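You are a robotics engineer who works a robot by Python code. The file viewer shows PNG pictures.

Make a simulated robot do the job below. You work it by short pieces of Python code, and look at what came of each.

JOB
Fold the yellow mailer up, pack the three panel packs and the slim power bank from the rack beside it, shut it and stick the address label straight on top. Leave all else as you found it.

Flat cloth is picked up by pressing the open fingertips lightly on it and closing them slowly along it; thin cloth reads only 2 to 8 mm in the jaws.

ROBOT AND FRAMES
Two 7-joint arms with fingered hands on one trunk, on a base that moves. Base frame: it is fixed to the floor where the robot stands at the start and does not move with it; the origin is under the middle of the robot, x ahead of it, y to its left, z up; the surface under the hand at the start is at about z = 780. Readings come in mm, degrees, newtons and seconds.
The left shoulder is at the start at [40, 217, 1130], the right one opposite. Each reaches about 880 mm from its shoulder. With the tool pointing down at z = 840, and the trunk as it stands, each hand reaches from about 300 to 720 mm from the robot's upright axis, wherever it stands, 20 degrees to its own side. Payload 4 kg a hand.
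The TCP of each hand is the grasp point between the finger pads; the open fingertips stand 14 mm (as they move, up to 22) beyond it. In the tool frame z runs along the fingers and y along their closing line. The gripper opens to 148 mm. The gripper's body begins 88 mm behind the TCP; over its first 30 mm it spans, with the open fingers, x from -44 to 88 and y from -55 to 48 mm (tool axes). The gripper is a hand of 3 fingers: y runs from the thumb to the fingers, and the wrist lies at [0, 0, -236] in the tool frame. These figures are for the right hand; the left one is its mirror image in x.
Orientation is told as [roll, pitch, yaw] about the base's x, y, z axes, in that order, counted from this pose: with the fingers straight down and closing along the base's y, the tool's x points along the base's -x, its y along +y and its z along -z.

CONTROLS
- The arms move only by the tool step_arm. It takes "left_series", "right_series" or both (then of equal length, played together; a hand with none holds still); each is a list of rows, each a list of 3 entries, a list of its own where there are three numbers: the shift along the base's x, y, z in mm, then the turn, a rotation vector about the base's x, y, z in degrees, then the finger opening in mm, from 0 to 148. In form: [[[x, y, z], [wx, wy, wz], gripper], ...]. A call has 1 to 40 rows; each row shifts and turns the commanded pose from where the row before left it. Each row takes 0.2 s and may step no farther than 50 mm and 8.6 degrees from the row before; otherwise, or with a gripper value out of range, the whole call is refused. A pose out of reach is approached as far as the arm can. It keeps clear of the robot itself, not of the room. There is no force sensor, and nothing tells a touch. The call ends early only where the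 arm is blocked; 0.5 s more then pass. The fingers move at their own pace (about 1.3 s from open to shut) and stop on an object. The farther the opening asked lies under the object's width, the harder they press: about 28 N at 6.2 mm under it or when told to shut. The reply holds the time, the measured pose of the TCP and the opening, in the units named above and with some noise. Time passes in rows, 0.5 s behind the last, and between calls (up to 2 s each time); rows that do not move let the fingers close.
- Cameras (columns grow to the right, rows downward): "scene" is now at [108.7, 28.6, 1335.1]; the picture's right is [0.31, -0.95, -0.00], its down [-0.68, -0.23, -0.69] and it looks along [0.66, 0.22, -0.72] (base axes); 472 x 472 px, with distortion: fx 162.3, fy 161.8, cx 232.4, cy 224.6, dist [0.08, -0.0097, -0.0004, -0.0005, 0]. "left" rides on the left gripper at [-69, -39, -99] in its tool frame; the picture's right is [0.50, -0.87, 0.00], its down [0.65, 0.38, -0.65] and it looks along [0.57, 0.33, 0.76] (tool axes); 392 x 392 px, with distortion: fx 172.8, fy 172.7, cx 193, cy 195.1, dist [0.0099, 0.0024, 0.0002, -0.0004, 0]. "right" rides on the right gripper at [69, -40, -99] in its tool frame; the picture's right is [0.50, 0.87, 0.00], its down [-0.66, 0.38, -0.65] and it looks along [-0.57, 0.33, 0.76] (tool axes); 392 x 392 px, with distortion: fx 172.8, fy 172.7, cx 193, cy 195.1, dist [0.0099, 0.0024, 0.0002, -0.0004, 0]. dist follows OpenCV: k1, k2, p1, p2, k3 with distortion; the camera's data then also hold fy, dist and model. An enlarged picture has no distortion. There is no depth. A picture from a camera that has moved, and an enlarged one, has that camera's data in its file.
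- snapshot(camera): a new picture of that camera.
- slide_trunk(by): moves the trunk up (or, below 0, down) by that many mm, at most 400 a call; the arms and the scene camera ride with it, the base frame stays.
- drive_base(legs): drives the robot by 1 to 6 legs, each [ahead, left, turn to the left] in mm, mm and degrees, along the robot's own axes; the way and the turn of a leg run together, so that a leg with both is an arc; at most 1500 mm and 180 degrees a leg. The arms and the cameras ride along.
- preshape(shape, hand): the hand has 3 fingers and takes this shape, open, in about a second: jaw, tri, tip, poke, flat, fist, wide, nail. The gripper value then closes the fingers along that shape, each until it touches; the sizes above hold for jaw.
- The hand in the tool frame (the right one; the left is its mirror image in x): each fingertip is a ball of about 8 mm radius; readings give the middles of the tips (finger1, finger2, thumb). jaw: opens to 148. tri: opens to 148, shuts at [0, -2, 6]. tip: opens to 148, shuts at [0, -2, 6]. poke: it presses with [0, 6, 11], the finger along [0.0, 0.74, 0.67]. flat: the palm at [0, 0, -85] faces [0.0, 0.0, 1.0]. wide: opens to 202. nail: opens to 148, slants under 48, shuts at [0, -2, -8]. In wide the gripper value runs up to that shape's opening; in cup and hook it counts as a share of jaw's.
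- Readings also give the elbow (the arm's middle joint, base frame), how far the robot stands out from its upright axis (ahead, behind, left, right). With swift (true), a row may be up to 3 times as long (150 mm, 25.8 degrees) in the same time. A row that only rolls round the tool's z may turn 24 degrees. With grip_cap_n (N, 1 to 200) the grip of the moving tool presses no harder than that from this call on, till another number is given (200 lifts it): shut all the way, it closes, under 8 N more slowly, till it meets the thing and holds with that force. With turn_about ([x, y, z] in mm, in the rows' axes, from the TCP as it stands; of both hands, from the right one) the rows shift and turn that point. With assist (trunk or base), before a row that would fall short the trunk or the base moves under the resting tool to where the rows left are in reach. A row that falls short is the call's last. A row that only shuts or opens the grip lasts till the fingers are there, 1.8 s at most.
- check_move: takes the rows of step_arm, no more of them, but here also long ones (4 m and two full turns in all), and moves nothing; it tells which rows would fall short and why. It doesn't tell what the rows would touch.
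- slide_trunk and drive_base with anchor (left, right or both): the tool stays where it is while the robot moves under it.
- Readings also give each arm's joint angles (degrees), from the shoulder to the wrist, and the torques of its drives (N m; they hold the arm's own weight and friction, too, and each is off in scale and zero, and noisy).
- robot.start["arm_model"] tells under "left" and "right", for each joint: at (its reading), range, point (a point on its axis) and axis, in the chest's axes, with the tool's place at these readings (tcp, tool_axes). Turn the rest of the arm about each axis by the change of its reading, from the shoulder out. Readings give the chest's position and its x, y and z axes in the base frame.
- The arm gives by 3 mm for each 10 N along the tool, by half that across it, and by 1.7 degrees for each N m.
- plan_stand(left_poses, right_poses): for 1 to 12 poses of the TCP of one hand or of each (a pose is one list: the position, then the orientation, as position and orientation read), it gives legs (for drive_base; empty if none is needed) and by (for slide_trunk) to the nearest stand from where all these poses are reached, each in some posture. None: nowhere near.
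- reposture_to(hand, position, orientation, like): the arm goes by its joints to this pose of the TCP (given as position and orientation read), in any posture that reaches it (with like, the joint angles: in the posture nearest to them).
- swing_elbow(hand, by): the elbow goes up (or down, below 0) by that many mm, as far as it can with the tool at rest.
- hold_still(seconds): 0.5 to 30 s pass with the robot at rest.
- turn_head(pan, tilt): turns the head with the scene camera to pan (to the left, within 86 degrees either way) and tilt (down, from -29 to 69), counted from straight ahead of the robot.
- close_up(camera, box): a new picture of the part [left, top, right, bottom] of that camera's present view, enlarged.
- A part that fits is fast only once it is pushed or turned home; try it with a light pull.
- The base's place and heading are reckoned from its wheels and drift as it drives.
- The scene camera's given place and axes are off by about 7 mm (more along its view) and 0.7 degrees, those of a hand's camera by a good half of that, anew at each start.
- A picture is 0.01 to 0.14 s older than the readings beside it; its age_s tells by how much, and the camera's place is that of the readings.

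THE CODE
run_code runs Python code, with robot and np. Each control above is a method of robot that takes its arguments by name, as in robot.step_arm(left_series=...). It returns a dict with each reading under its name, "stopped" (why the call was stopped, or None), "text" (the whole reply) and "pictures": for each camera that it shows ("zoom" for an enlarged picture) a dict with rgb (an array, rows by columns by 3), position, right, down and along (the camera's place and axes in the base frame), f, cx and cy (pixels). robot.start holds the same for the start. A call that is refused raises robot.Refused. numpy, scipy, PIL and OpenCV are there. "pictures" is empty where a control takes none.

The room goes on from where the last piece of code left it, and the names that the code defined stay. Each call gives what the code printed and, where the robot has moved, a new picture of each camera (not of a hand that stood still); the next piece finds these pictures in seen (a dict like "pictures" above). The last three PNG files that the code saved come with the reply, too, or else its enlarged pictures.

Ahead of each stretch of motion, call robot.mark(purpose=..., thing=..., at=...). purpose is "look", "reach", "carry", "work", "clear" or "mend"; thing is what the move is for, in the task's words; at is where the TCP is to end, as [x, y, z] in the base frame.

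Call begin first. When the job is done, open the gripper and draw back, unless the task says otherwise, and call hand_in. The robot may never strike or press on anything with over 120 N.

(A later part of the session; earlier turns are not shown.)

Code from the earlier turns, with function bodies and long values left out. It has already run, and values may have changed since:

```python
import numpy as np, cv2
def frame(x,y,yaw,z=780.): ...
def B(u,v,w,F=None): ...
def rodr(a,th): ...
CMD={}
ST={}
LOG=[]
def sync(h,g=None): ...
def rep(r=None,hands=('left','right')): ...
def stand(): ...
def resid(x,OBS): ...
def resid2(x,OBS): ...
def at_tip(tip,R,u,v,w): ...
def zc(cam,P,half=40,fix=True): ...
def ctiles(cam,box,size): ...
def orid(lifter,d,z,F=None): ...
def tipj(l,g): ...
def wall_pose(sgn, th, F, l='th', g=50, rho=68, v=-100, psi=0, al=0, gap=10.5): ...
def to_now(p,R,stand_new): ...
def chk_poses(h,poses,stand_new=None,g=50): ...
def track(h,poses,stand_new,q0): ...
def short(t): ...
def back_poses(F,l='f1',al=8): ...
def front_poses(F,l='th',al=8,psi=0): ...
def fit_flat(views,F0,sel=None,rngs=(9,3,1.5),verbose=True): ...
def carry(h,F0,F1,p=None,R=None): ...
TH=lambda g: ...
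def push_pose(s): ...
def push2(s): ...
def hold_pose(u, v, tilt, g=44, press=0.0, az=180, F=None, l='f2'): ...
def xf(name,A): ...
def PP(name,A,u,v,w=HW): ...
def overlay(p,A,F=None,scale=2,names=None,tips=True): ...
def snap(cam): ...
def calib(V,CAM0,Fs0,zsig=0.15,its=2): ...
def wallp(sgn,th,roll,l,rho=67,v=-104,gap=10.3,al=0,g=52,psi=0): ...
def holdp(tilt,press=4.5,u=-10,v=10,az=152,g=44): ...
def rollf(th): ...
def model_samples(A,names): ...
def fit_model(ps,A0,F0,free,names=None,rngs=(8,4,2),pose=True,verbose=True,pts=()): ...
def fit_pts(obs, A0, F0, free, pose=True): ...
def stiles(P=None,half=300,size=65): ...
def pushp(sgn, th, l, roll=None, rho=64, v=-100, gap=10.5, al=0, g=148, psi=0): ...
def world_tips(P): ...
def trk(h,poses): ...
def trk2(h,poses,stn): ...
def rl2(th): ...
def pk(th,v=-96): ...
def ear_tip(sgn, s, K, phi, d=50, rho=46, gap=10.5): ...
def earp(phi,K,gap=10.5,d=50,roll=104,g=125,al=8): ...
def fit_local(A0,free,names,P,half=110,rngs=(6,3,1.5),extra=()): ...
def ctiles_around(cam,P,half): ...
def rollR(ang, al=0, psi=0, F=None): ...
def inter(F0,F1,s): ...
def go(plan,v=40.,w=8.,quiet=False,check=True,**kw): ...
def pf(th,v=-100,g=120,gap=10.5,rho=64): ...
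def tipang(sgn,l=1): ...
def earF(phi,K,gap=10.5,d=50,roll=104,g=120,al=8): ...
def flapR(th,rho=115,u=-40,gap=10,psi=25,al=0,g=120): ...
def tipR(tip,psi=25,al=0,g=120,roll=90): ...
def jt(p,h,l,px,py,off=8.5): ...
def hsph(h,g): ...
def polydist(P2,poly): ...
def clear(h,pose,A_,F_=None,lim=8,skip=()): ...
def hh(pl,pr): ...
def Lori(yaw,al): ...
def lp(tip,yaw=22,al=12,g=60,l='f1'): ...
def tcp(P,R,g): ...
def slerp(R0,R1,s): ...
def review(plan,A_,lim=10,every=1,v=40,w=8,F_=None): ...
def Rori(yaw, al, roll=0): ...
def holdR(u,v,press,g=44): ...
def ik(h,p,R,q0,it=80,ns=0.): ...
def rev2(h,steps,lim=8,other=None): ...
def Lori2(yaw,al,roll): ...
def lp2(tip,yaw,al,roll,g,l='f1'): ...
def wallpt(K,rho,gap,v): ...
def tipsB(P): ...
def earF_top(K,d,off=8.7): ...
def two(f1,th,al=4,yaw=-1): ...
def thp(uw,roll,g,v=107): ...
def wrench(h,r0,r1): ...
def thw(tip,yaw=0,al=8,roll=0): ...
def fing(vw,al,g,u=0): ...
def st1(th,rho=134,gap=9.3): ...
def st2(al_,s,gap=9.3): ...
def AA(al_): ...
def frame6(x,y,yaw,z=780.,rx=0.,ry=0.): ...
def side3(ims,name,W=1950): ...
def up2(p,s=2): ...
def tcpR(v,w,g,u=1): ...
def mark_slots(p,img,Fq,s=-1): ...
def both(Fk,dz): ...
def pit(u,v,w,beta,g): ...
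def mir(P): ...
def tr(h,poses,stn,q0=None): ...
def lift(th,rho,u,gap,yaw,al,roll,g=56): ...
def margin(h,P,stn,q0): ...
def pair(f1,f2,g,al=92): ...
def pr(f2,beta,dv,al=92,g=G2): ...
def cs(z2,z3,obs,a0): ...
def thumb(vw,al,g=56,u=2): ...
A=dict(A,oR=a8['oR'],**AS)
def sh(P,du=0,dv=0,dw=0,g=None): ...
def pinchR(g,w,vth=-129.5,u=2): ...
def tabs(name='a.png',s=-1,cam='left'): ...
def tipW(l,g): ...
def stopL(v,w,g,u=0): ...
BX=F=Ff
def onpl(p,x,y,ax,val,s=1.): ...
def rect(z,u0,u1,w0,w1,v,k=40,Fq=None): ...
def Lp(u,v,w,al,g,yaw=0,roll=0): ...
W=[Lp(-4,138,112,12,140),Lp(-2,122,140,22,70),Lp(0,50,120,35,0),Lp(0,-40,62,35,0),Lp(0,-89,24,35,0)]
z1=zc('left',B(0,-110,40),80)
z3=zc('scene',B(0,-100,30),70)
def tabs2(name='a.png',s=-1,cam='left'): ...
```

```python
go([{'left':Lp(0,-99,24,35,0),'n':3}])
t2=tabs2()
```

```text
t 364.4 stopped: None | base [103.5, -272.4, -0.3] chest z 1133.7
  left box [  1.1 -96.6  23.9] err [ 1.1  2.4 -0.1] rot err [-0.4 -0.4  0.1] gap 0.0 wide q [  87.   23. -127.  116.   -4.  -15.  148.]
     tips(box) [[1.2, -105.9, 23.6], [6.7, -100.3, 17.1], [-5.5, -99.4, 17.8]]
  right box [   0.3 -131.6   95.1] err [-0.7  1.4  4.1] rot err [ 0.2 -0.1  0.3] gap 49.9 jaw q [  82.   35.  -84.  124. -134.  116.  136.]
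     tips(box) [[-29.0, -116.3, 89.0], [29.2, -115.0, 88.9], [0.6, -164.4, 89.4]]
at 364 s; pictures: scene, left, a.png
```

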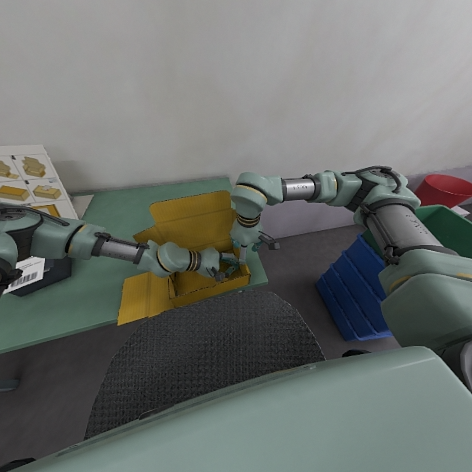

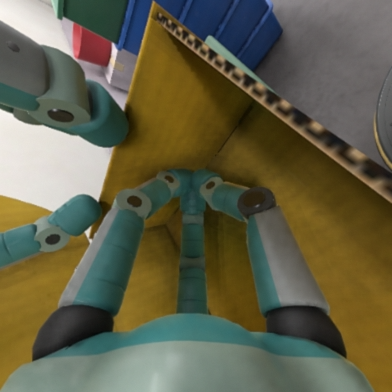

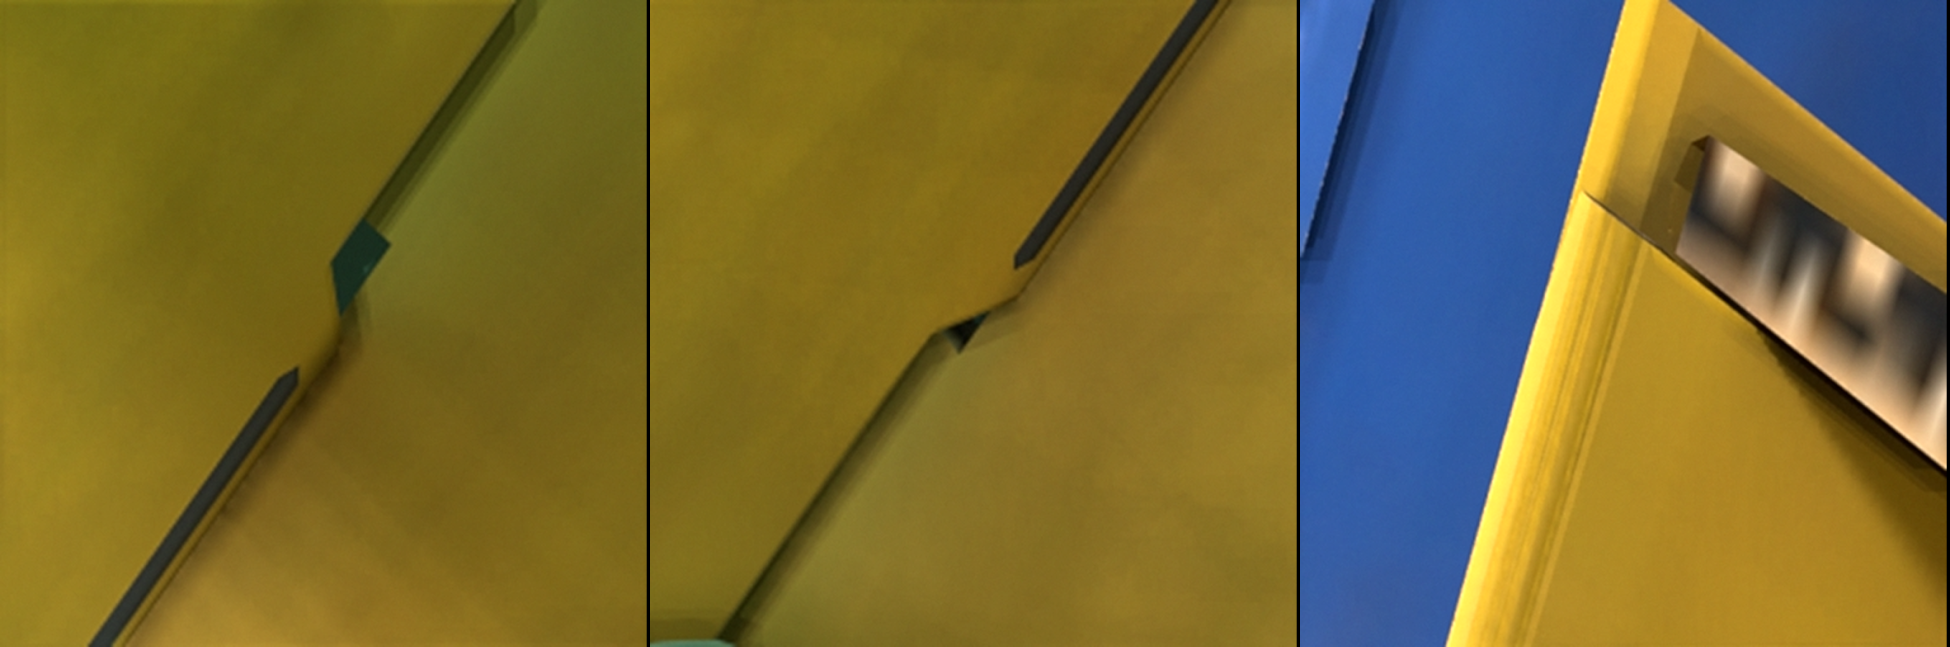

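```python
s=647/392
print(onpl(t2[1],1020-650,297,2,2.6,s),onpl(t2[1],962-650,353,2,2.6,s),onpl(t2[0],390,245,2,2.6,s),onpl(t2[0],340,340,2,2.6,s))
za=zc('left',B(0,-110,24),18); zb=zc('scene',B(0,-110,24),18)
side3([up2(za),up2(zb)],'a.png')
```

```text
[ -27.8 -112.8    2.6] [ -24.9 -113.4    2.6] [ -56.5 -113.8    2.6] [ -53.7 -113.2    2.6]
at 364 s; pictures: a.png
```

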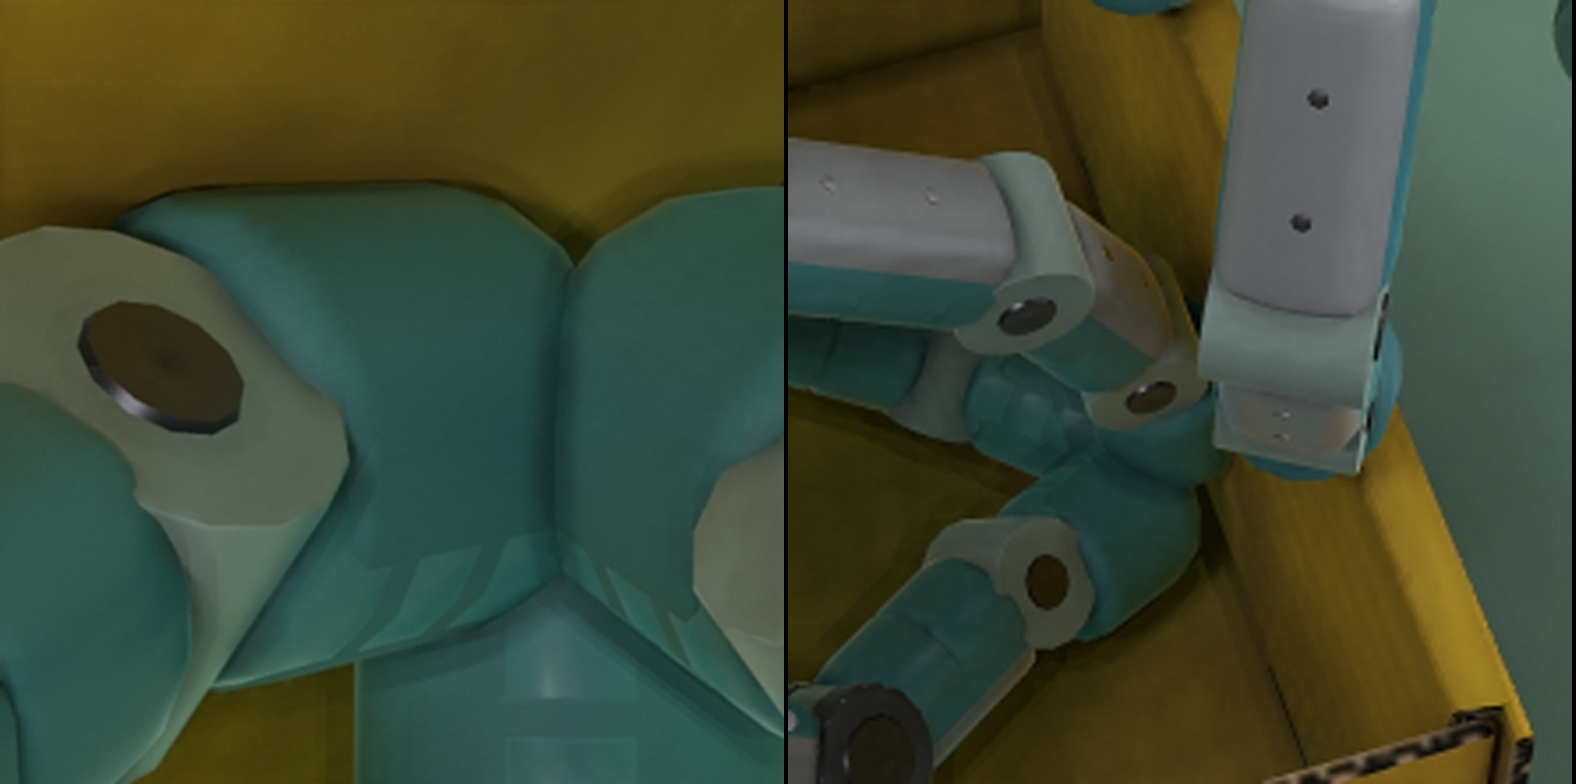

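```python
robot.mark(purpose='work',thing='press the tabs of the right side wall into their slots',at=Lp(0,-105,24,35,0)[0].tolist())
go([{'right':fing((-117.5,77),90,50,1),'n':2},{'left':Lp(0,-105.5,24,35,0),'n':4}])
t3=tabs2()
```

```text
t 366.1 stopped: None | base [103.4, -272.3, -0.3] chest z 1134.3
  left box [ -0.3 -99.6  24.9] err [-0.3  5.9  0.9] rot err [-0.4 -0.4  0.2] gap 0.0 wide q [  87.   22. -127.  116.   -3.  -15.  148.]
     tips(box) [[-0.8, -106.9, 25.3], [3.9, -102.6, 18.3], [-7.0, -102.4, 18.8]]
  right box [   1.4 -132.2   95.6] err [ 0.4  1.8 12.6] rot err [ 0.7 -0.3 -0.1] gap 48.4 jaw q [  82.   35.  -84.  124. -134.  115.  136.]
     tips(box) [[-28.0, -117.5, 90.2], [30.1, -118.0, 90.2], [1.5, -164.9, 89.6]]
at 366 s; pictures: scene, a.png
```

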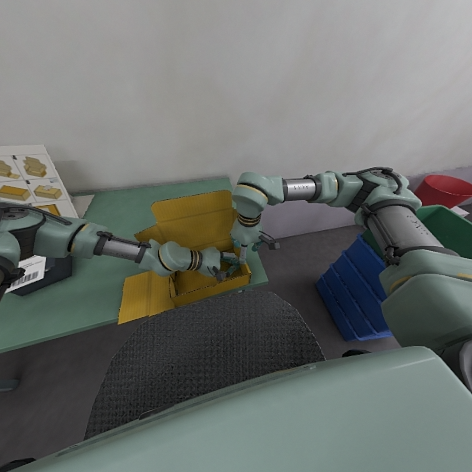

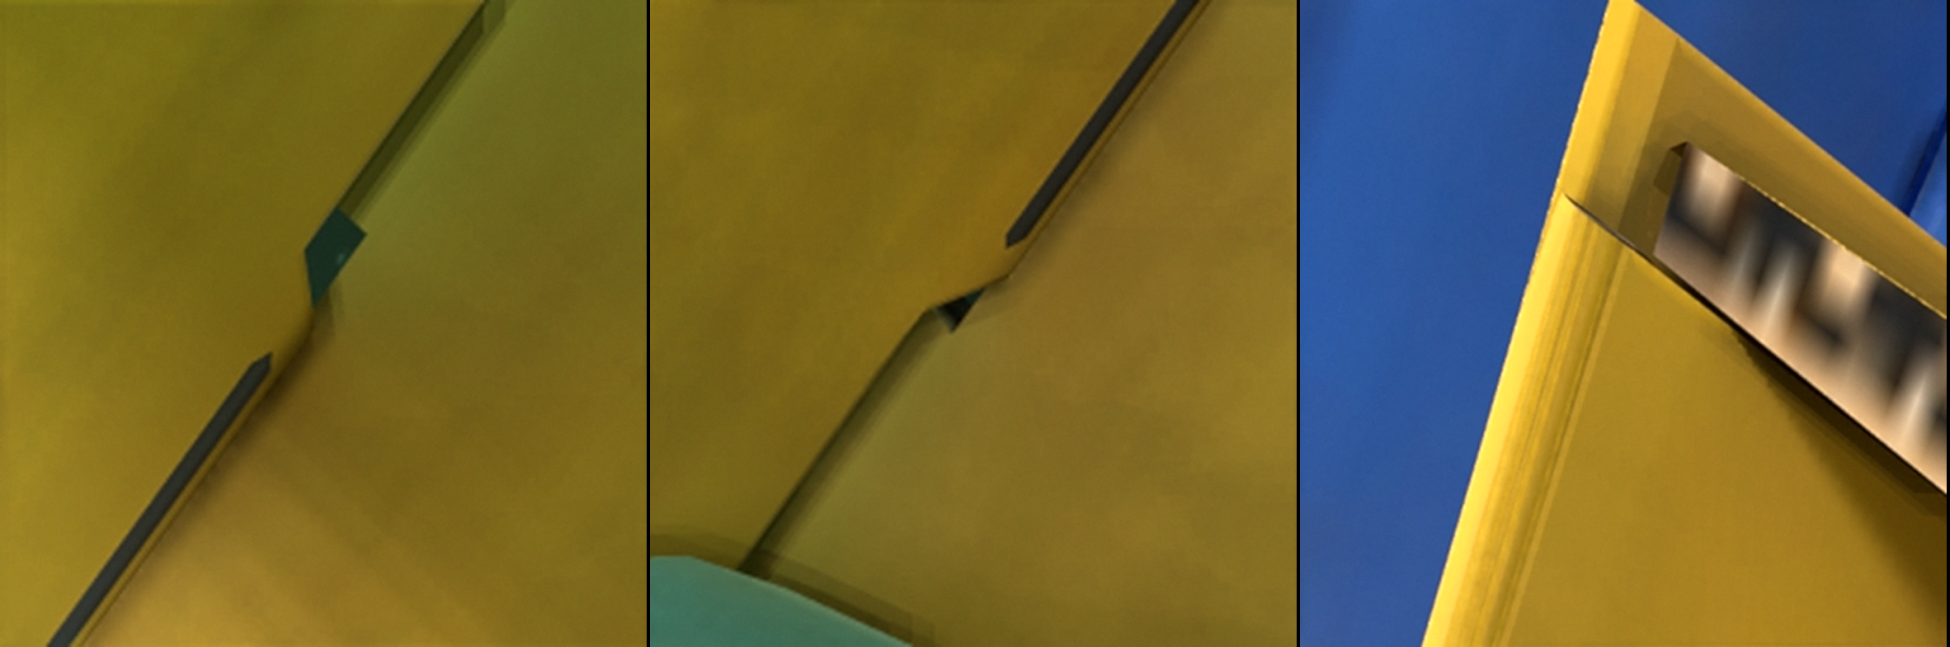

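```python
go([{'left':Lp(0,-110,24,35,0),'n':3}])
t4=tabs2()
```

```text
t 367.4 stopped: None | base [103.4, -272.4, -0.3] chest z 1133.3
  left box [   0.7 -104.9   25.8] err [0.7 5.1 1.8] rot err [-0.3 -0.3 -0. ] gap 0.0 wide q [  87.   22. -127.  115.   -3.  -16.  148.]
     tips(box) [[0.2, -112.2, 26.2], [6.1, -108.0, 17.3], [-5.8, -108.8, 18.7]]
  right box [   0.1 -133.    93.5] err [-0.9  1.  10.5] rot err [ 0.6  0.2 -0.1] gap 49.4 jaw q [  82.   35.  -84.  124. -133.  115.  135.]
     tips(box) [[-27.8, -119.0, 88.8], [28.9, -113.0, 87.6], [0.1, -165.7, 87.6]]
at 368 s; pictures: scene, left, a.png
```

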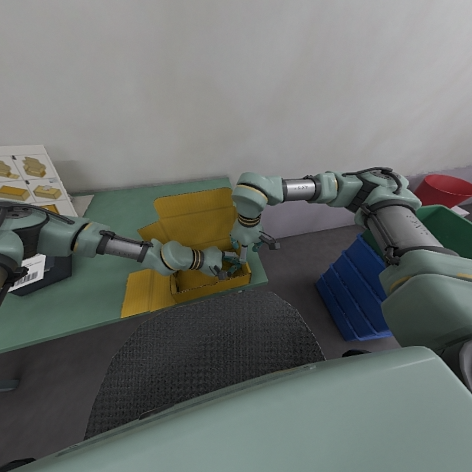

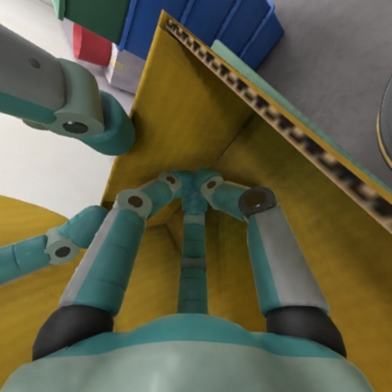

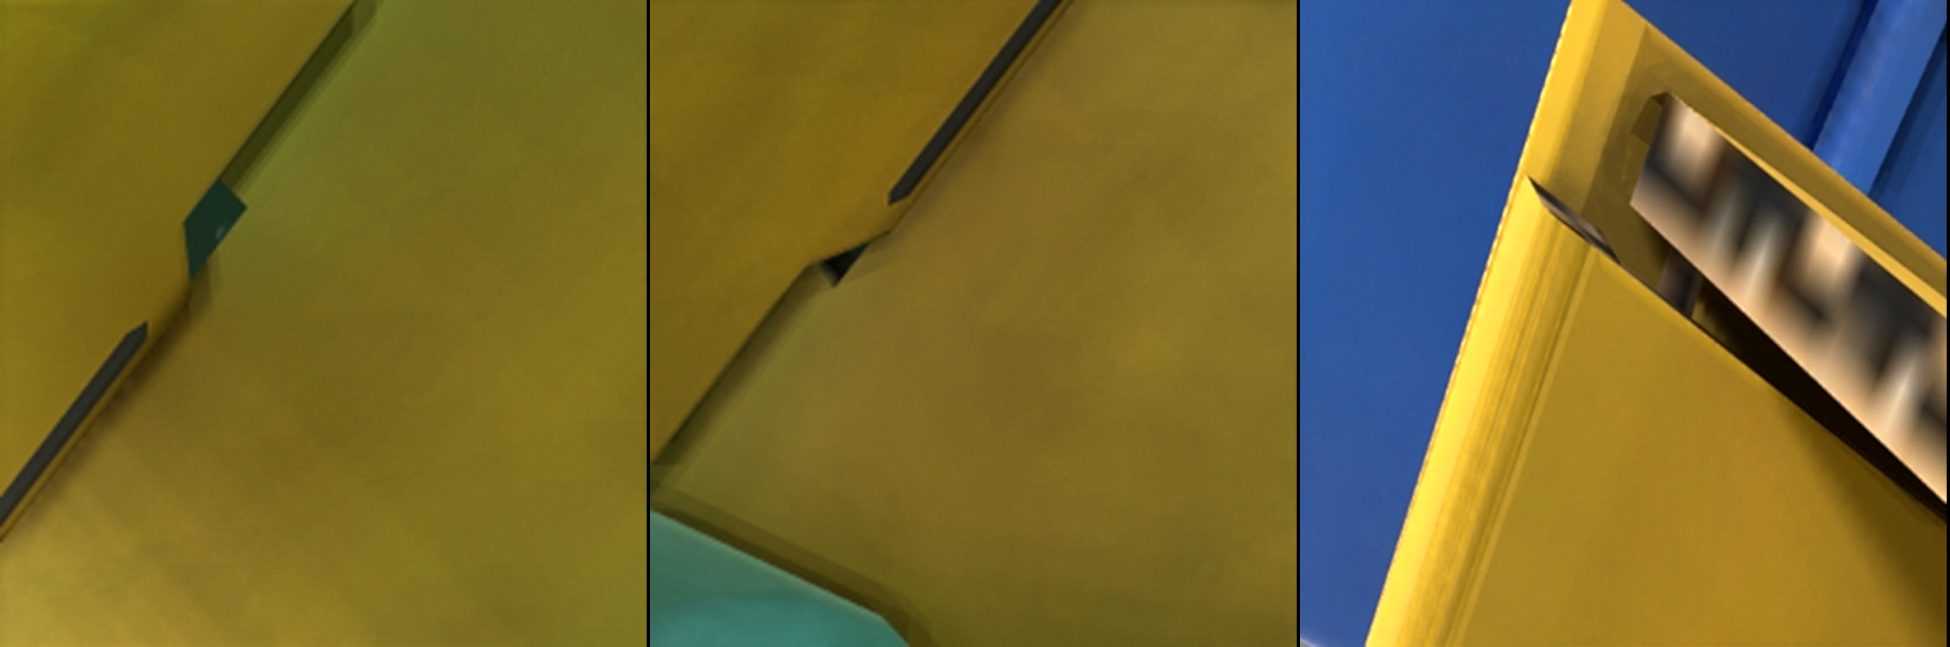

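```python
robot.mark(purpose='clear',thing='right side wall of the yellow mailer',at=Lp(0,-70,45,35,0)[0].tolist())
go([{'left':Lp(0,-100,26,35,0),'n':2},{'left':Lp(0,-65,50,35,0),'right':fing((-112,104),90,50,1),'n':3}])
Af,Ff=fit_model([stiles(half=330)],dict(A),frame(BX['o'][0]+10,BX['o'][1]-5,BX['yaw']-4),['F','K','lid'],names=['base','F','K','lid','tuck','dL','dR','oL','iL','eFL','eKL'],rngs=(14,8,4,2))
z2=zc('scene',B(0,0,50),230)
side3([overlay(z2,Af,Ff),up2(snap('left')),up2(snap('right'))],'b.png')
```

```text
t 369.6 stopped: None | base [103.4, -272.4, -0.3] chest z 1133.5
  left box [  1.7 -64.2  53.2] err [1.7 0.8 3.2] rot err [-0.4 -0.5 -0. ] gap 0.0 wide q [  92.   28. -128.  121.   -2.  -13.  145.]
     tips(box) [[2.2, -73.2, 54.2], [6.0, -67.7, 45.8], [-4.2, -66.6, 47.1]]
  right box [  -0.6 -127.9  111.5] err [-1.6  0.6  1.5] rot err [-0.  -0.1 -0.1] gap 49.7 jaw q [  84.   34.  -83.  125. -132.  117.  136.]
     tips(box) [[-30.3, -110.6, 105.2], [28.3, -111.4, 105.7], [-0.5, -160.7, 105.9]]
fit {'F': 83.9, 'K': 80.7, 'lid': 3.8} [ 495.5 -279.6  780. ] 2.6 n {'base': 13, 'F': 22, 'lid': 2, 'tuck': 27, 'dL': 9, 'oL': 6, 'iL': 19, 'eFL': 2, 'eKL': 1} med 0.28
at 370 s; pictures: scene, right, left, b.png
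```

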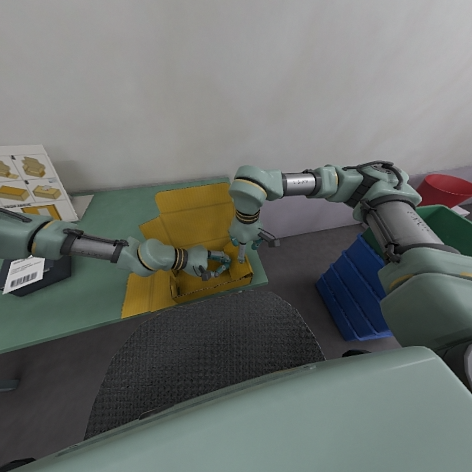

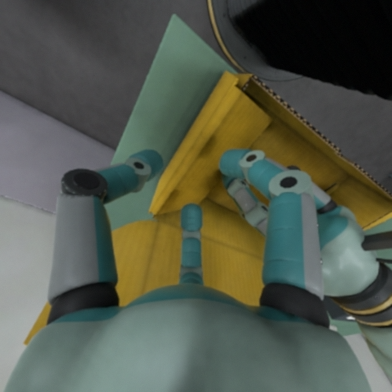

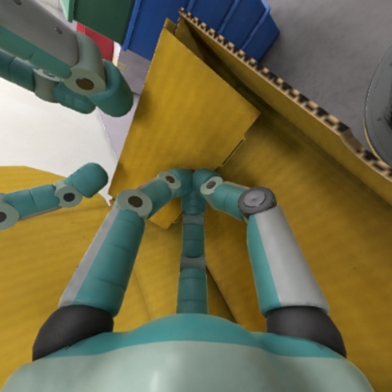

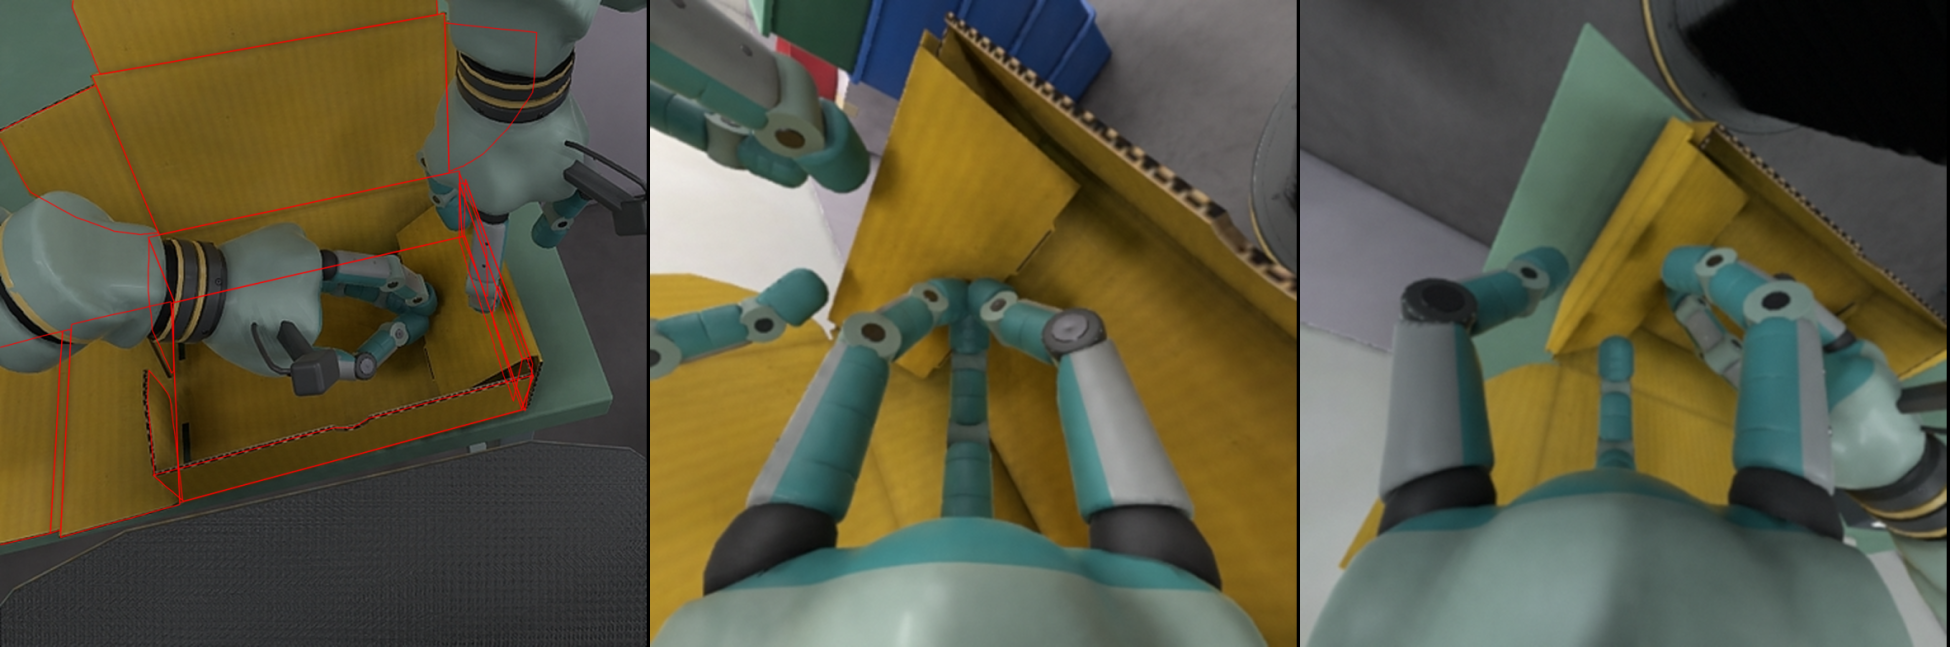

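```python
Af.update(oR=85,sR=72,iR=72,eFL=88,eKL=88,eFR=90,eKR=90)
Af,Ff=fit_model([stiles(half=330),ctiles('right',[120,40,392,300],70),ctiles('left',[90,0,392,260],70)],Af,Ff,['F','K','lid','oR','iR'],rngs=(6,3,2))
y1=zc('left',B(-72,-120,77,Ff),14); y3=zc('right',B(-72,-120,77,Ff),14); y4=zc('scene',B(-72,-120,77,Ff),20)
side3([up2(y1),up2(y3),up2(y4)],'a.png')
side3([overlay(y,Af,Ff,names=['oR','sR','iR','F','eFR']) for y in (y1,y3,y4)],'b.png')
```

```text
fit {'F': 83.5, 'K': 81.8, 'lid': 2.4, 'oR': 84.5, 'iR': 61.2} [ 495.7 -279.6  780. ] 2.7 n {'base': 19, 'F': 28, 'lid': 3, 'tuck': 27, 'eFL': 5, 'eKL': 5, 'dL': 9, 'oL': 6, 'iL': 22, 'eFR': 3, 'eKR': 3, 'dR': 5, 'oR': 34, 'sR': 1, 'iR': 26} med 0.29
at 370 s; pictures: a.png, b.png
```

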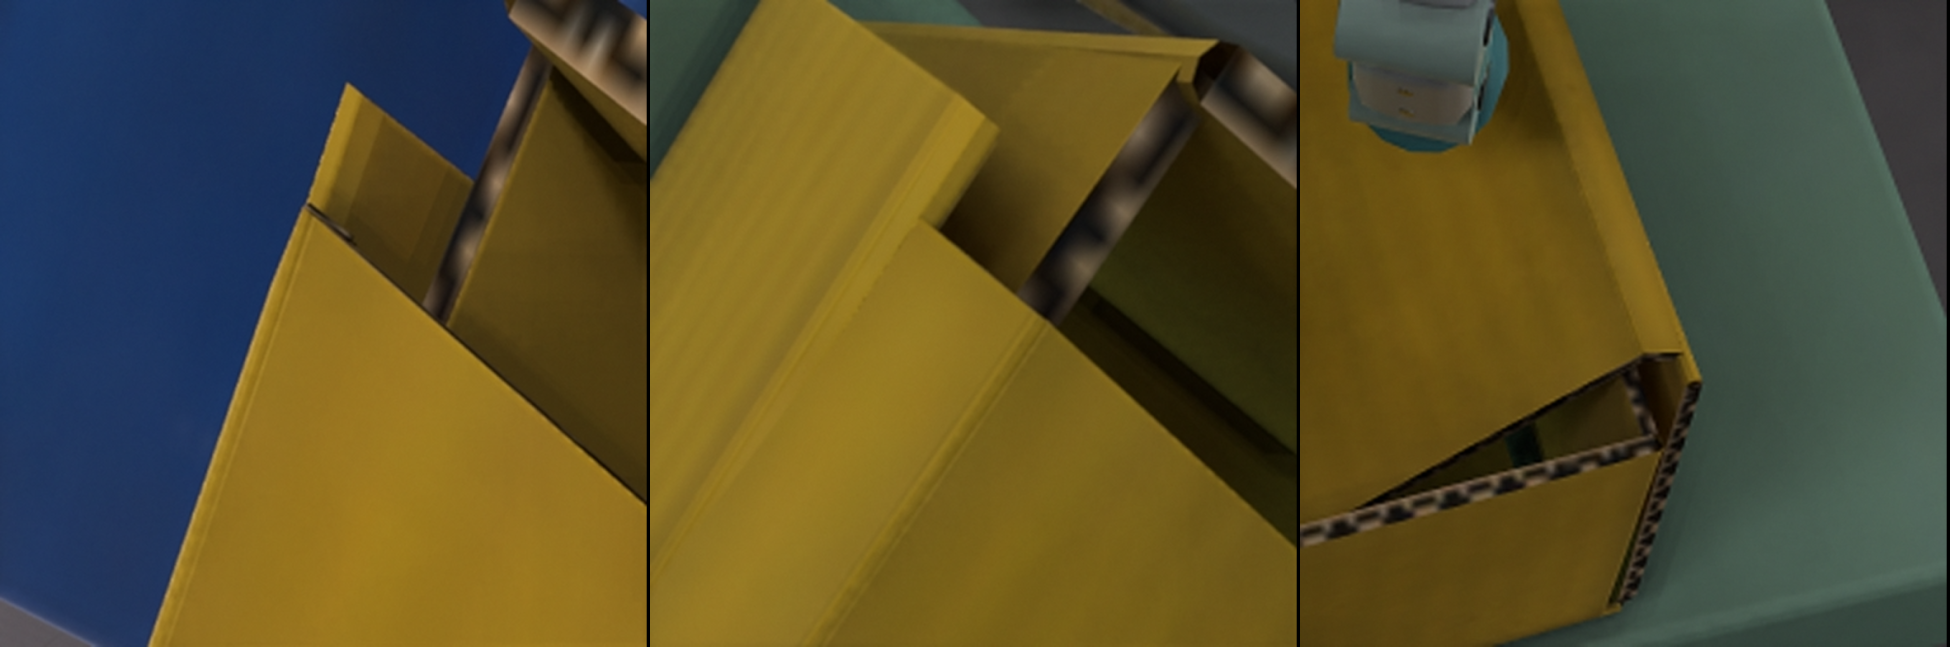

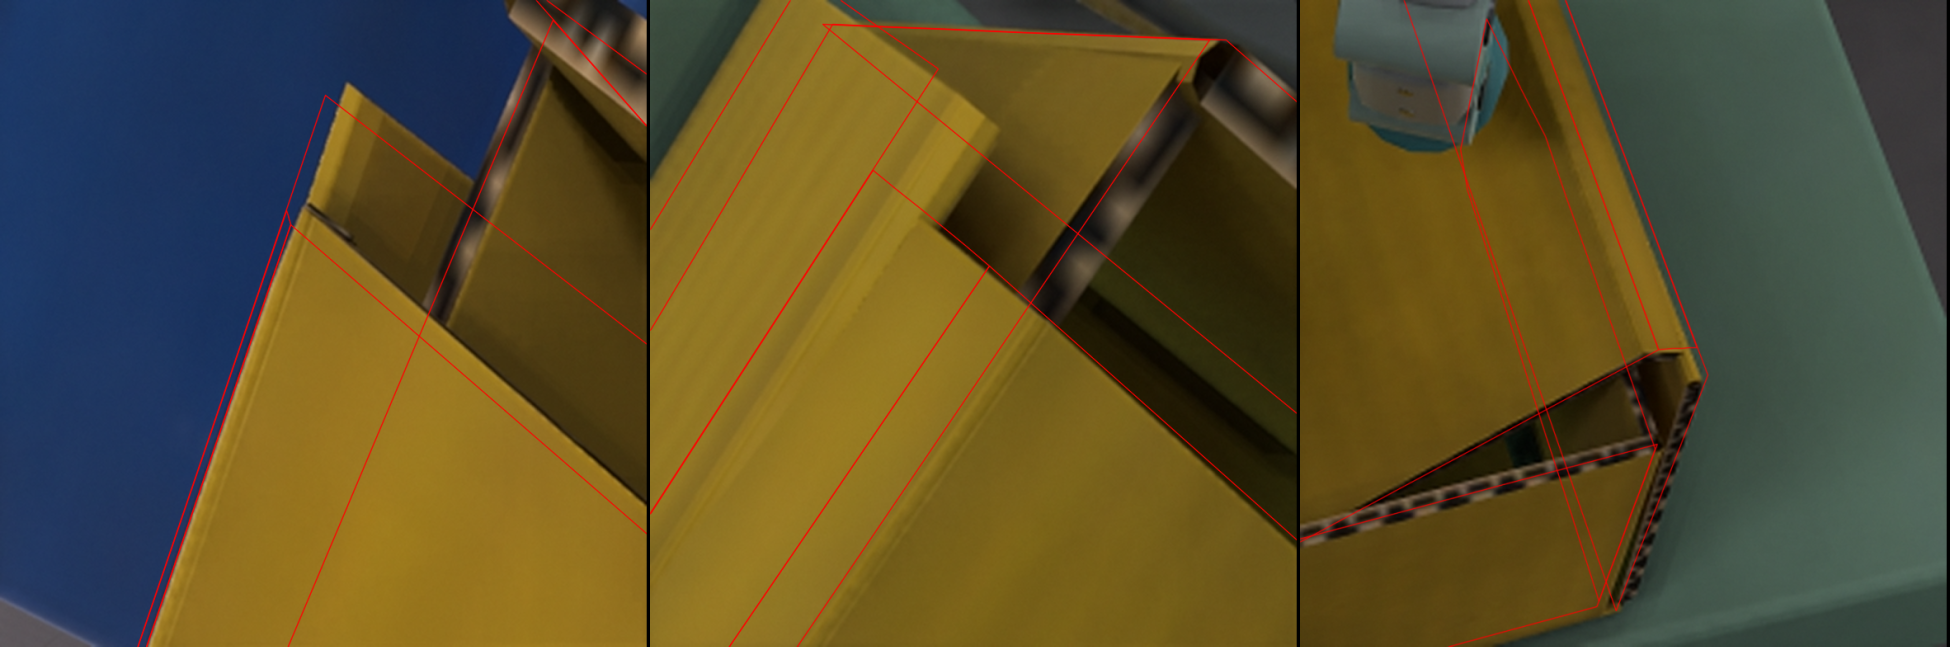

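```python
BX=F=Ff; A=dict(Af); A.update(oR=86,sR=72,iR=60)
Ah=dict(oR=91,sR=70,iR=110)
PR=pinchR(20,26,-129.5,18)
print('right pinch',tipsB(PR),clear('right',PR,dict(A,**Ah),BX,6))
best=[]
for u in (-62,-56,-50):
  for yaw in (0,10,20,30):
    for al in (45,55,65):
      for roll in (-30,-15,0,15,30,60):
        R=Lori2(yaw,al,roll); T=np.array([R@tipj(l,0) for l in ('f1','f2','th')])@BX['R']; lo=T[:,2]<T[:,2].min()+1.5
        P=(B(*(np.array([u,-114.5,88.])-T[lo].mean(0))),R,0.)
        d=hh(P,PR)
        if d>4: best.append((d,u,yaw,al,roll,P))
best.sort(key=lambda x:-x[0])
for b in best[:60:3]:
    ok,q,e=track('left',[CMD['left'][:2],b[5][:2]],stand(),ST['left_joint angles'])[-1]
    print(round(b[0]),b[1:5],ok,np.round(q),clear('left',b[5],dict(A,**Ah),BX,4))
```

```text
right pinch [[2, -102, 26], [34, -103, 26], [18, -130, 26]] th.tip/oR:-0 th.tip/eKR:2 f2.tip/iR:2 f1.tip/iR:2 f2.d/iR:4 f1.d/iR:4 th.d/oR:4
10 (-62, 30, 45, 30) True [  42.    7.  -68.  139.   68. -123.  170.] f1.tip/iR:-0 f1.tip/sR:-0 f1.d/iR:1 f1.d/sR:1 f1.tip/oR:3
5 (-56, 30, 45, 30) True [  44.    9.  -69.  138.   68. -119.  170.] f1.tip/iR:-0 f1.tip/sR:-0 f1.d/iR:1 f1.d/sR:1 f1.tip/oR:3
at 370 s; pictures: none, as the robot has not moved
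```

```python
def hh2(pl,pr):
    n1,C,r=hsph('left',pl[2]); n2,D,s=hsph('right',pr[2]); M=(np.linalg.norm((pl[0]+C@pl[1].T)[:,None]-(pr[0]+D@pr[1].T)[None],axis=2)-r[:,None]-s[None]); i,j=np.unravel_index(M.argmin(),M.shape); return M.min(),n1[i],n2[j]
def rotP(P,c,axis,deg):
    R=rodr(BX['R']@np.array(axis,float),np.radians(deg)); c=B(*c); return (c+R@(P[0]-c),R@P[1],P[2])
for nmR,PR in (('u26',pinchR(20,26,-129.5,26)),('u30 out12',rotP(pinchR(20,26,-129.5,30),(30,-117,26),(1,0,0),12))):
  print(nmR,tipsB(PR),clear('right',PR,dict(A,**Ah),BX,6))
  best=[]
  for u in (-66,-60):
   for yaw in (0,10,20,30,40):
    for al in (15,25,35,45,55):
      for roll in (-45,-30,-15,0,15,30,45,60):
        R=Lori2(yaw,al,roll); T=np.array([R@tipj(l,0) for l in ('f1','f2','th')])@BX['R']; lo=T[:,2]<T[:,2].min()+1.5
        P=(B(*(np.array([u,-114.5,88.])-T[lo].mean(0))),R,0.)
        d=hh2(P,PR)
        if d[0]>4:
            c=clear('left',P,dict(A,**Ah),BX,2,skip=('iR','sR','oR'))
            if not c: best.append((d,u,yaw,al,roll,P))
  best.sort(key=lambda x:-(x[0][0]-0.25*x[2]+0.2*x[3]))
  for b in best[:14]:
    ok,q,e=track('left',[CMD['left'][:2],b[5][:2]],stand(),ST['left_joint angles'])[-1]
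    print(' ',round(b[0][0]),b[0][1:],b[1:5],ok,np.round(q))
```

```text
u26 [[10, -102, 26], [42, -103, 26], [26, -130, 26]] th.tip/oR:-0 th.tip/eKR:2 f2.tip/iR:2 f1.tip/iR:2 f2.d/iR:4 f1.d/iR:4 th.d/oR:4
  21 ('f2.d', 'cam') (-66, 10, 15, 30) True [ 53.  33. -94. 132.  10. -34. 150.]
  15 ('f2.d', 'cam') (-66, 0, 25, 30) True [  75.   29. -109.  129.   22.  -26.  150.]
  22 ('f2.d', 'cam') (-66, 20, 15, 15) True [ 49.  29. -96. 137.   2. -53. 151.]
  17 ('f2.d', 'cam') (-66, 10, 25, 15) True [  70.   28. -106.  135.   17.  -45.  150.]
  16 ('f2.d', 'cam') (-66, 10, 25, 30) True [  66.   29. -102.  135.   22.  -46.  159.]
  15 ('f1.m', 'f1.m') (-66, 0, 15, 30) True [  63.   33. -101.  126.   13.  -15.  143.]
  15 ('f2.d', 'cam') (-60, 10, 25, 30) True [  67.   29. -102.  134.   22.  -44.  158.]
  18 ('f2.d', 'cam') (-66, 20, 25, 30) True [ 59.  25. -98. 140.  21. -66. 168.]
  11 ('f2.m', 'cam') (-66, 0, 35, 15) True [  90.   21. -118.  131.   25.  -31.  149.]
  17 ('f1.m', 'f1.m') (-66, 10, 15, 15) True [ 56.  32. -98. 132.   4. -34. 143.]
  12 ('f1.m', 'f1.m') (-66, 0, 25, 15) True [  77.   28. -112.  130.   15.  -25.  143.]
  17 ('f2.d', 'cam') (-60, 20, 25, 30) True [ 59.  26. -97. 139.  21. -64. 168.]
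  17 ('f2.d', 'cam') (-66, 20, 25, 15) True [  63.   25. -103.  140.   18.  -66.  159.]
  16 ('f1.m', 'f1.m') (-60, 10, 15, 30) True [ 53.  33. -94. 131.  10. -32. 150.]
u30 out12 [[14, -103, 29], [46, -103, 29], [30, -129, 23]] th.tip/oR:-0 th.tip/eKR:2 f2.tip/iR:2 f1.tip/iR:2 f2.m/K:3 f2.m/lid:3 f2.p/iR:3
  23 ('f2.m', 'palm') (-66, 0, 45, 30) True [  99.   14. -121.  130.   42.  -33.  161.]
  28 ('f2.m', 'palm') (-66, 10, 35, 30) True [  79.   22. -108.  136.   34.  -53.  167.]
  30 ('f2.m', 'palm') (-66, 20, 35, 30) True [ 65.  21. -96. 140.  41. -76. 170.]
  32 ('f1.d', 'f1.m') (-66, 20, 25, 30) True [ 59.  25. -98. 140.  21. -66. 168.]
  25 ('f2.m', 'cam') (-66, 10, 45, 15) True [  95.   13. -118.  135.   41.  -51.  163.]
  29 ('f1.d', 'f1.m') (-66, 20, 35, 15) True [  76.   18. -108.  140.   33.  -72.  168.]
  24 ('f1.m', 'f1.m') (-66, 0, 35, 30) True [  87.   23. -115.  131.   31.  -32.  157.]
  28 ('f1.m', 'f1.m') (-66, 10, 25, 30) True [  66.   29. -102.  135.   22.  -46.  159.]
  21 ('f1.m', 'f1.m') (-66, 0, 45, 15) True [ 102.   13. -124.  130.   35.  -31.  153.]
  30 ('f2.d', 'cam') (-66, 30, 35, 15) False [ 61.  15. -95. 142.  41. -97. 170.]
  23 ('f2.m', 'palm') (-66, 10, 45, 30) True [  90.   16. -112.  134.   47.  -54.  170.]
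  32 ('f1.d', 'f1.m') (-66, 30, 25, 15) False [  56.   19. -100.  142.   20.  -87.  168.]
  25 ('f1.m', 'f1.m') (-66, 10, 35, 15) True [  83.   21. -112.  136.   29.  -51.  158.]
  18 ('f2.m', 'cam') (-66, 0, 55, 15) True [ 113.    3. -129.  127.   45.  -26.  154.]
at 370 s; pictures: none, as the robot has not moved
```

```python
U=23
HL=Lp(-5,20,11,48,0)
rev2('left',[(Lp(-5,-15,48,42,0),{}),(Lp(-5,20,28,48,0),{}),(HL,{})])
stp=[(pinchR(46,100,-140,U),{}),(pinchR(46,72,-138,U),{}),(pinchR(46,67,-131,U),dict(oR=90,iR=62)),(pinchR(46,50,-130,U),dict(oR=90,iR=84)),(pinchR(46,32,-130,U),dict(oR=90,iR=91))]
rev2('right',stp,other=HL)
```

```text
[-5, -15, 48]  [100, 28, -137, 122, 6, -8, 137] hh 68 {} 
   [-5, 20, 28]  [103, 28, -143, 122, 13, -8, 130] hh 99 {} palm/eFL:7
   [-5, 20, 11]  [99, 29, -141, 121, 18, -9, 123] hh 104 {} f1.tip/base:-7 th.tip/base:-7 f1.d/base:-6 th.d/base:-6 f1.tip/table:-4 th.tip/table:-4 f1.d/table:-3
   [23, -109, 106]  [86, 31, -87, 117, -130, 113, 136] hh 89 {} 
   [23, -107, 78]  [84, 31, -91, 116, -130, 108, 138] hh 79 {} f1.tip/iR:3 f2.tip/iR:3 th.tip/oR:3 th.tip/sR:4 th.d/oR:6 th.d/sR:6 f2.d/iR:7
   [23, -100, 73]  [85, 30, -93, 116, -130, 106, 140] hh 71 {'oR': 90, 'iR': 62} th.tip/oR:1 f1.tip/iR:3 f2.tip/iR:3 th.tip/eKR:3 th.d/oR:5 th.tip/sR:5 th.d/sR:5
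   [23, -99, 56]  [84, 29, -94, 115, -130, 103, 141] hh 67 {'oR': 90, 'iR': 84} th.tip/oR:-0 th.tip/eKR:2 th.d/oR:4 th.d/eKR:6 f2.m/lid:7 f2.tip/iR:7 f1.tip/iR:7
   [23, -99, 38]  [82, 29, -96, 114, -131, 101, 142] hh 64 {'oR': 90, 'iR': 91} th.tip/oR:-0 th.tip/eKR:2 th.d/oR:4 f2.m/lid:5 f2.m/K:5 th.d/eKR:6 f2.tip/iR:7
at 370 s; pictures: none, as the robot has not moved
```

```python
robot.mark(purpose='mend',thing='right side wall of the yellow mailer, rolled in again',at=stp[-1][0][0].tolist())
go([{'left':Lp(-5,-15,48,42,0),'right':stp[0][0]},{'left':Lp(-5,20,26,48,0)},{'left':HL,'right':pinchR(46,86,-139,U),'n':2}]+[{'right':s[0],'v':15} for s in stp[1:]])
y1=zc('left',B(-72,-118,77),10); y3=zc('right',B(-72,-118,77),14); z1=zc('left',B(0,-110,40),80)
side3([up2(y1),up2(y3),up2(z1)],'a.png')
```

```text
!!!  stopped in row 12 (right hand): the arm was blocked; the commanded pose is now the measured one {'stopped in row 12 (right hand)': 'the arm was blocked; the commanded pose is now the measured one'}
t 372.3 stopped: stopped in row 12 (right hand): the arm was blocked; the commanded pose is now the measured one | base [103.6, -272.4, -0.3] chest z 1132.5
  left box [-1.8 19.9 20.1] err [ 3.2 -0.1  9.1] rot err [-0.7 -0.4 -0.2] gap 0.0 wide q [ 102.   28. -143.  122.    1.   -9.  140.]
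     tips(box) [[-0.2, 10.3, 19.6], [4.6, 17.4, 13.7], [-7.6, 18.5, 13.7]]
  right box [ 29.6 -96.9  87.2] err [ 6.6  2.1 49.2] rot err [-0.7 -2.3 -0.2] gap 32.9 jaw q [  82.   29.  -86.  118. -137.  115.  137.]
     tips(box) [[21.5, -90.3, 87.9], [33.2, -95.0, 92.2], [29.4, -108.5, 90.5]]
Traceback (most recent call last):
  File "code181", line 3, in <module>
    go([{'left':Lp(-5,-15,48,42,0),'right':stp[0][0]},{'left':Lp(-5,20,26,48,0)},{'left':HL,'right':pinchR(46,86,-139,U),'n':2}]+[{'right':s[0],'v':15} for s in stp[1:]])
    ~~^^^^^^^^^^^^^^^^^^^^^^^^^^^^^^^^^^^^^^^^^^^^^^^^^^^^^^^^^^^^^^^^^^^^^^^^^^^^^^^^^^^^^^^^^^^^^^^^^^^^^^^^^^^^^^^^^^^^^^^^^^^^^^^^^^^^^^^^^^^^^^^^^^^^^^^^^^^^^^^^^^^^
  File "code66", line 13, in go
    if r['stopped'] or any('out of reach' in k for k in odd): rep(r); raise RuntimeError('call ended early')
                                                                      ^^^^^^^^^^^^^^^^^^^^^^^^^^^^^^^^^^^^^^
RuntimeError: call ended early
at 372 s; pictures: scene, right, left
```

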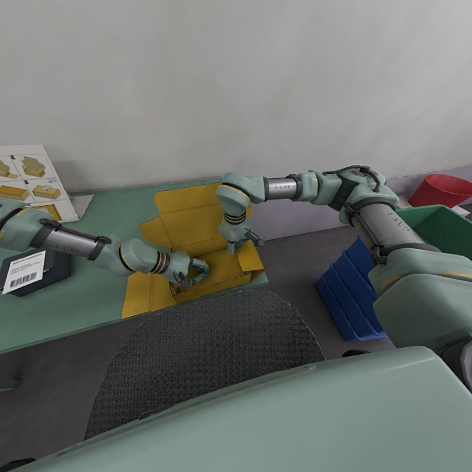

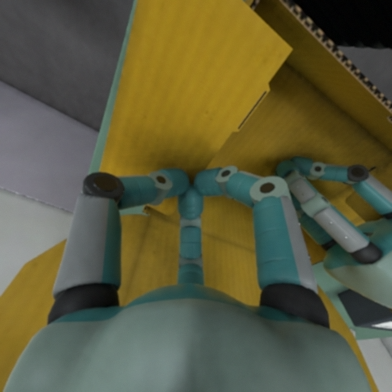

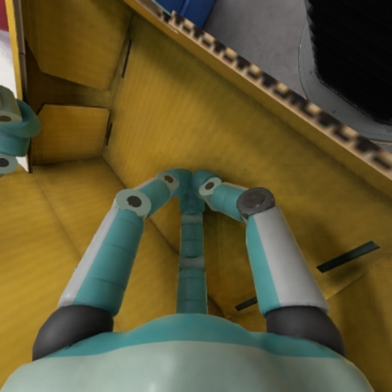

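```python
print(LOG[-1]['text'][:1500])
sync('right',46); CMD['left']=list(HL)
rep()
Af=dict(A,oR=65,sR=72,iR=45)
z2=zc('scene',B(0,-110,50),130); y4=zc('scene',B(-72,-140,70),30); z1=zc('left',B(0,-110,60),100)
side3([up2(z2),up2(y4),up2(z1)],'a.png')
```

```text
time_s: 372.3
left_position: [493.0, -259.8, 800.1]
left_orientation: [25.1, -35.7, -125.9]
left_finger_gap: 0.0
left_shape: wide
left_fingertips: [[-5.0, 4.8, 6.9], [5.4, 4.3, 6.4], [-0.1, -6.7, 5.7]]
left_joint angles: [102.1, 27.9, -143.3, 122.2, 1.4, -8.7, 140.5]
left_joint torques: [14.78, -0.52, 1.82, -0.35, 0.21, -0.42, 0.07]
left_elbow: [475.6, 91.0, 1177.8]
right_position: [529.8, -375.1, 867.2]
right_orientation: [-0.7, -2.3, 2.5]
right_finger_gap: 32.9
right_shape: jaw
right_fingertips: [[8.1, 6.6, -1.1], [-3.8, 1.9, -4.9], [0.0, -11.6, -3.2]]
right_joint angles: [82.2, 29.1, -85.7, 117.6, -136.8, 115.3, 136.6]
right_joint torques: [15.79, 2.21, 6.27, 0.95, -0.13, -0.45, -0.15]
right_elbow: [475.0, -649.9, 1093.4]
left joints allow a turn about the tool's z of: [340.0, -100.0]
right joints allow a turn about the tool's z of: [60.0, -330.0]
trunk travel left (down, up): [-305.0, 200.0]
robot x, y, heading: [103.6, -272.4, -0.3]
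stands out: [478.0, 276.0, 448.0, 430.0]
chest position: [111.5, -278.9, 1132.5]
chest axes: [[1.0, -0.0057, -0.0048], [0.0057, 1.0, 0.0], [0.0048, 0.0, 1.0]]
head pan, tilt: [-12.0, 48.0]
stopped in row 12 (right hand): the arm was blocked; the commanded pose is now the measured one
t 372.3 stopped: stopped in row 12 (right hand): the arm was blocked; the commanded pose is now the measured one | base [103.6, -272.4, -0.3] chest z 1132.5
  left box [-1.8 19.9 20.1] err [ 3.2 -0.1  9.1] rot err [-0.7 -0.4 -0.2] gap 0.0 wide q [ 102.   28. -143.  122.    1.   -9.  140.]
     tips(box) [[-0.2, 10.3, 19.6], [4.6, 17.4, 13.7], [-7.6, 18.5, 13.7]]
  right box [ 29.6 -96.9  87.2] err [0. 0. 0.] rot err [0. 0. 0.] gap 32.9 jaw q [  82.   29.  -86.  118. -137.  115.  137.]
     tips(box) [[21.5, -90.3, 87.9], [33.2, -95.0, 92.2], [29.4, -108.5, 90.5]]
at 373 s; pictures: a.png
```

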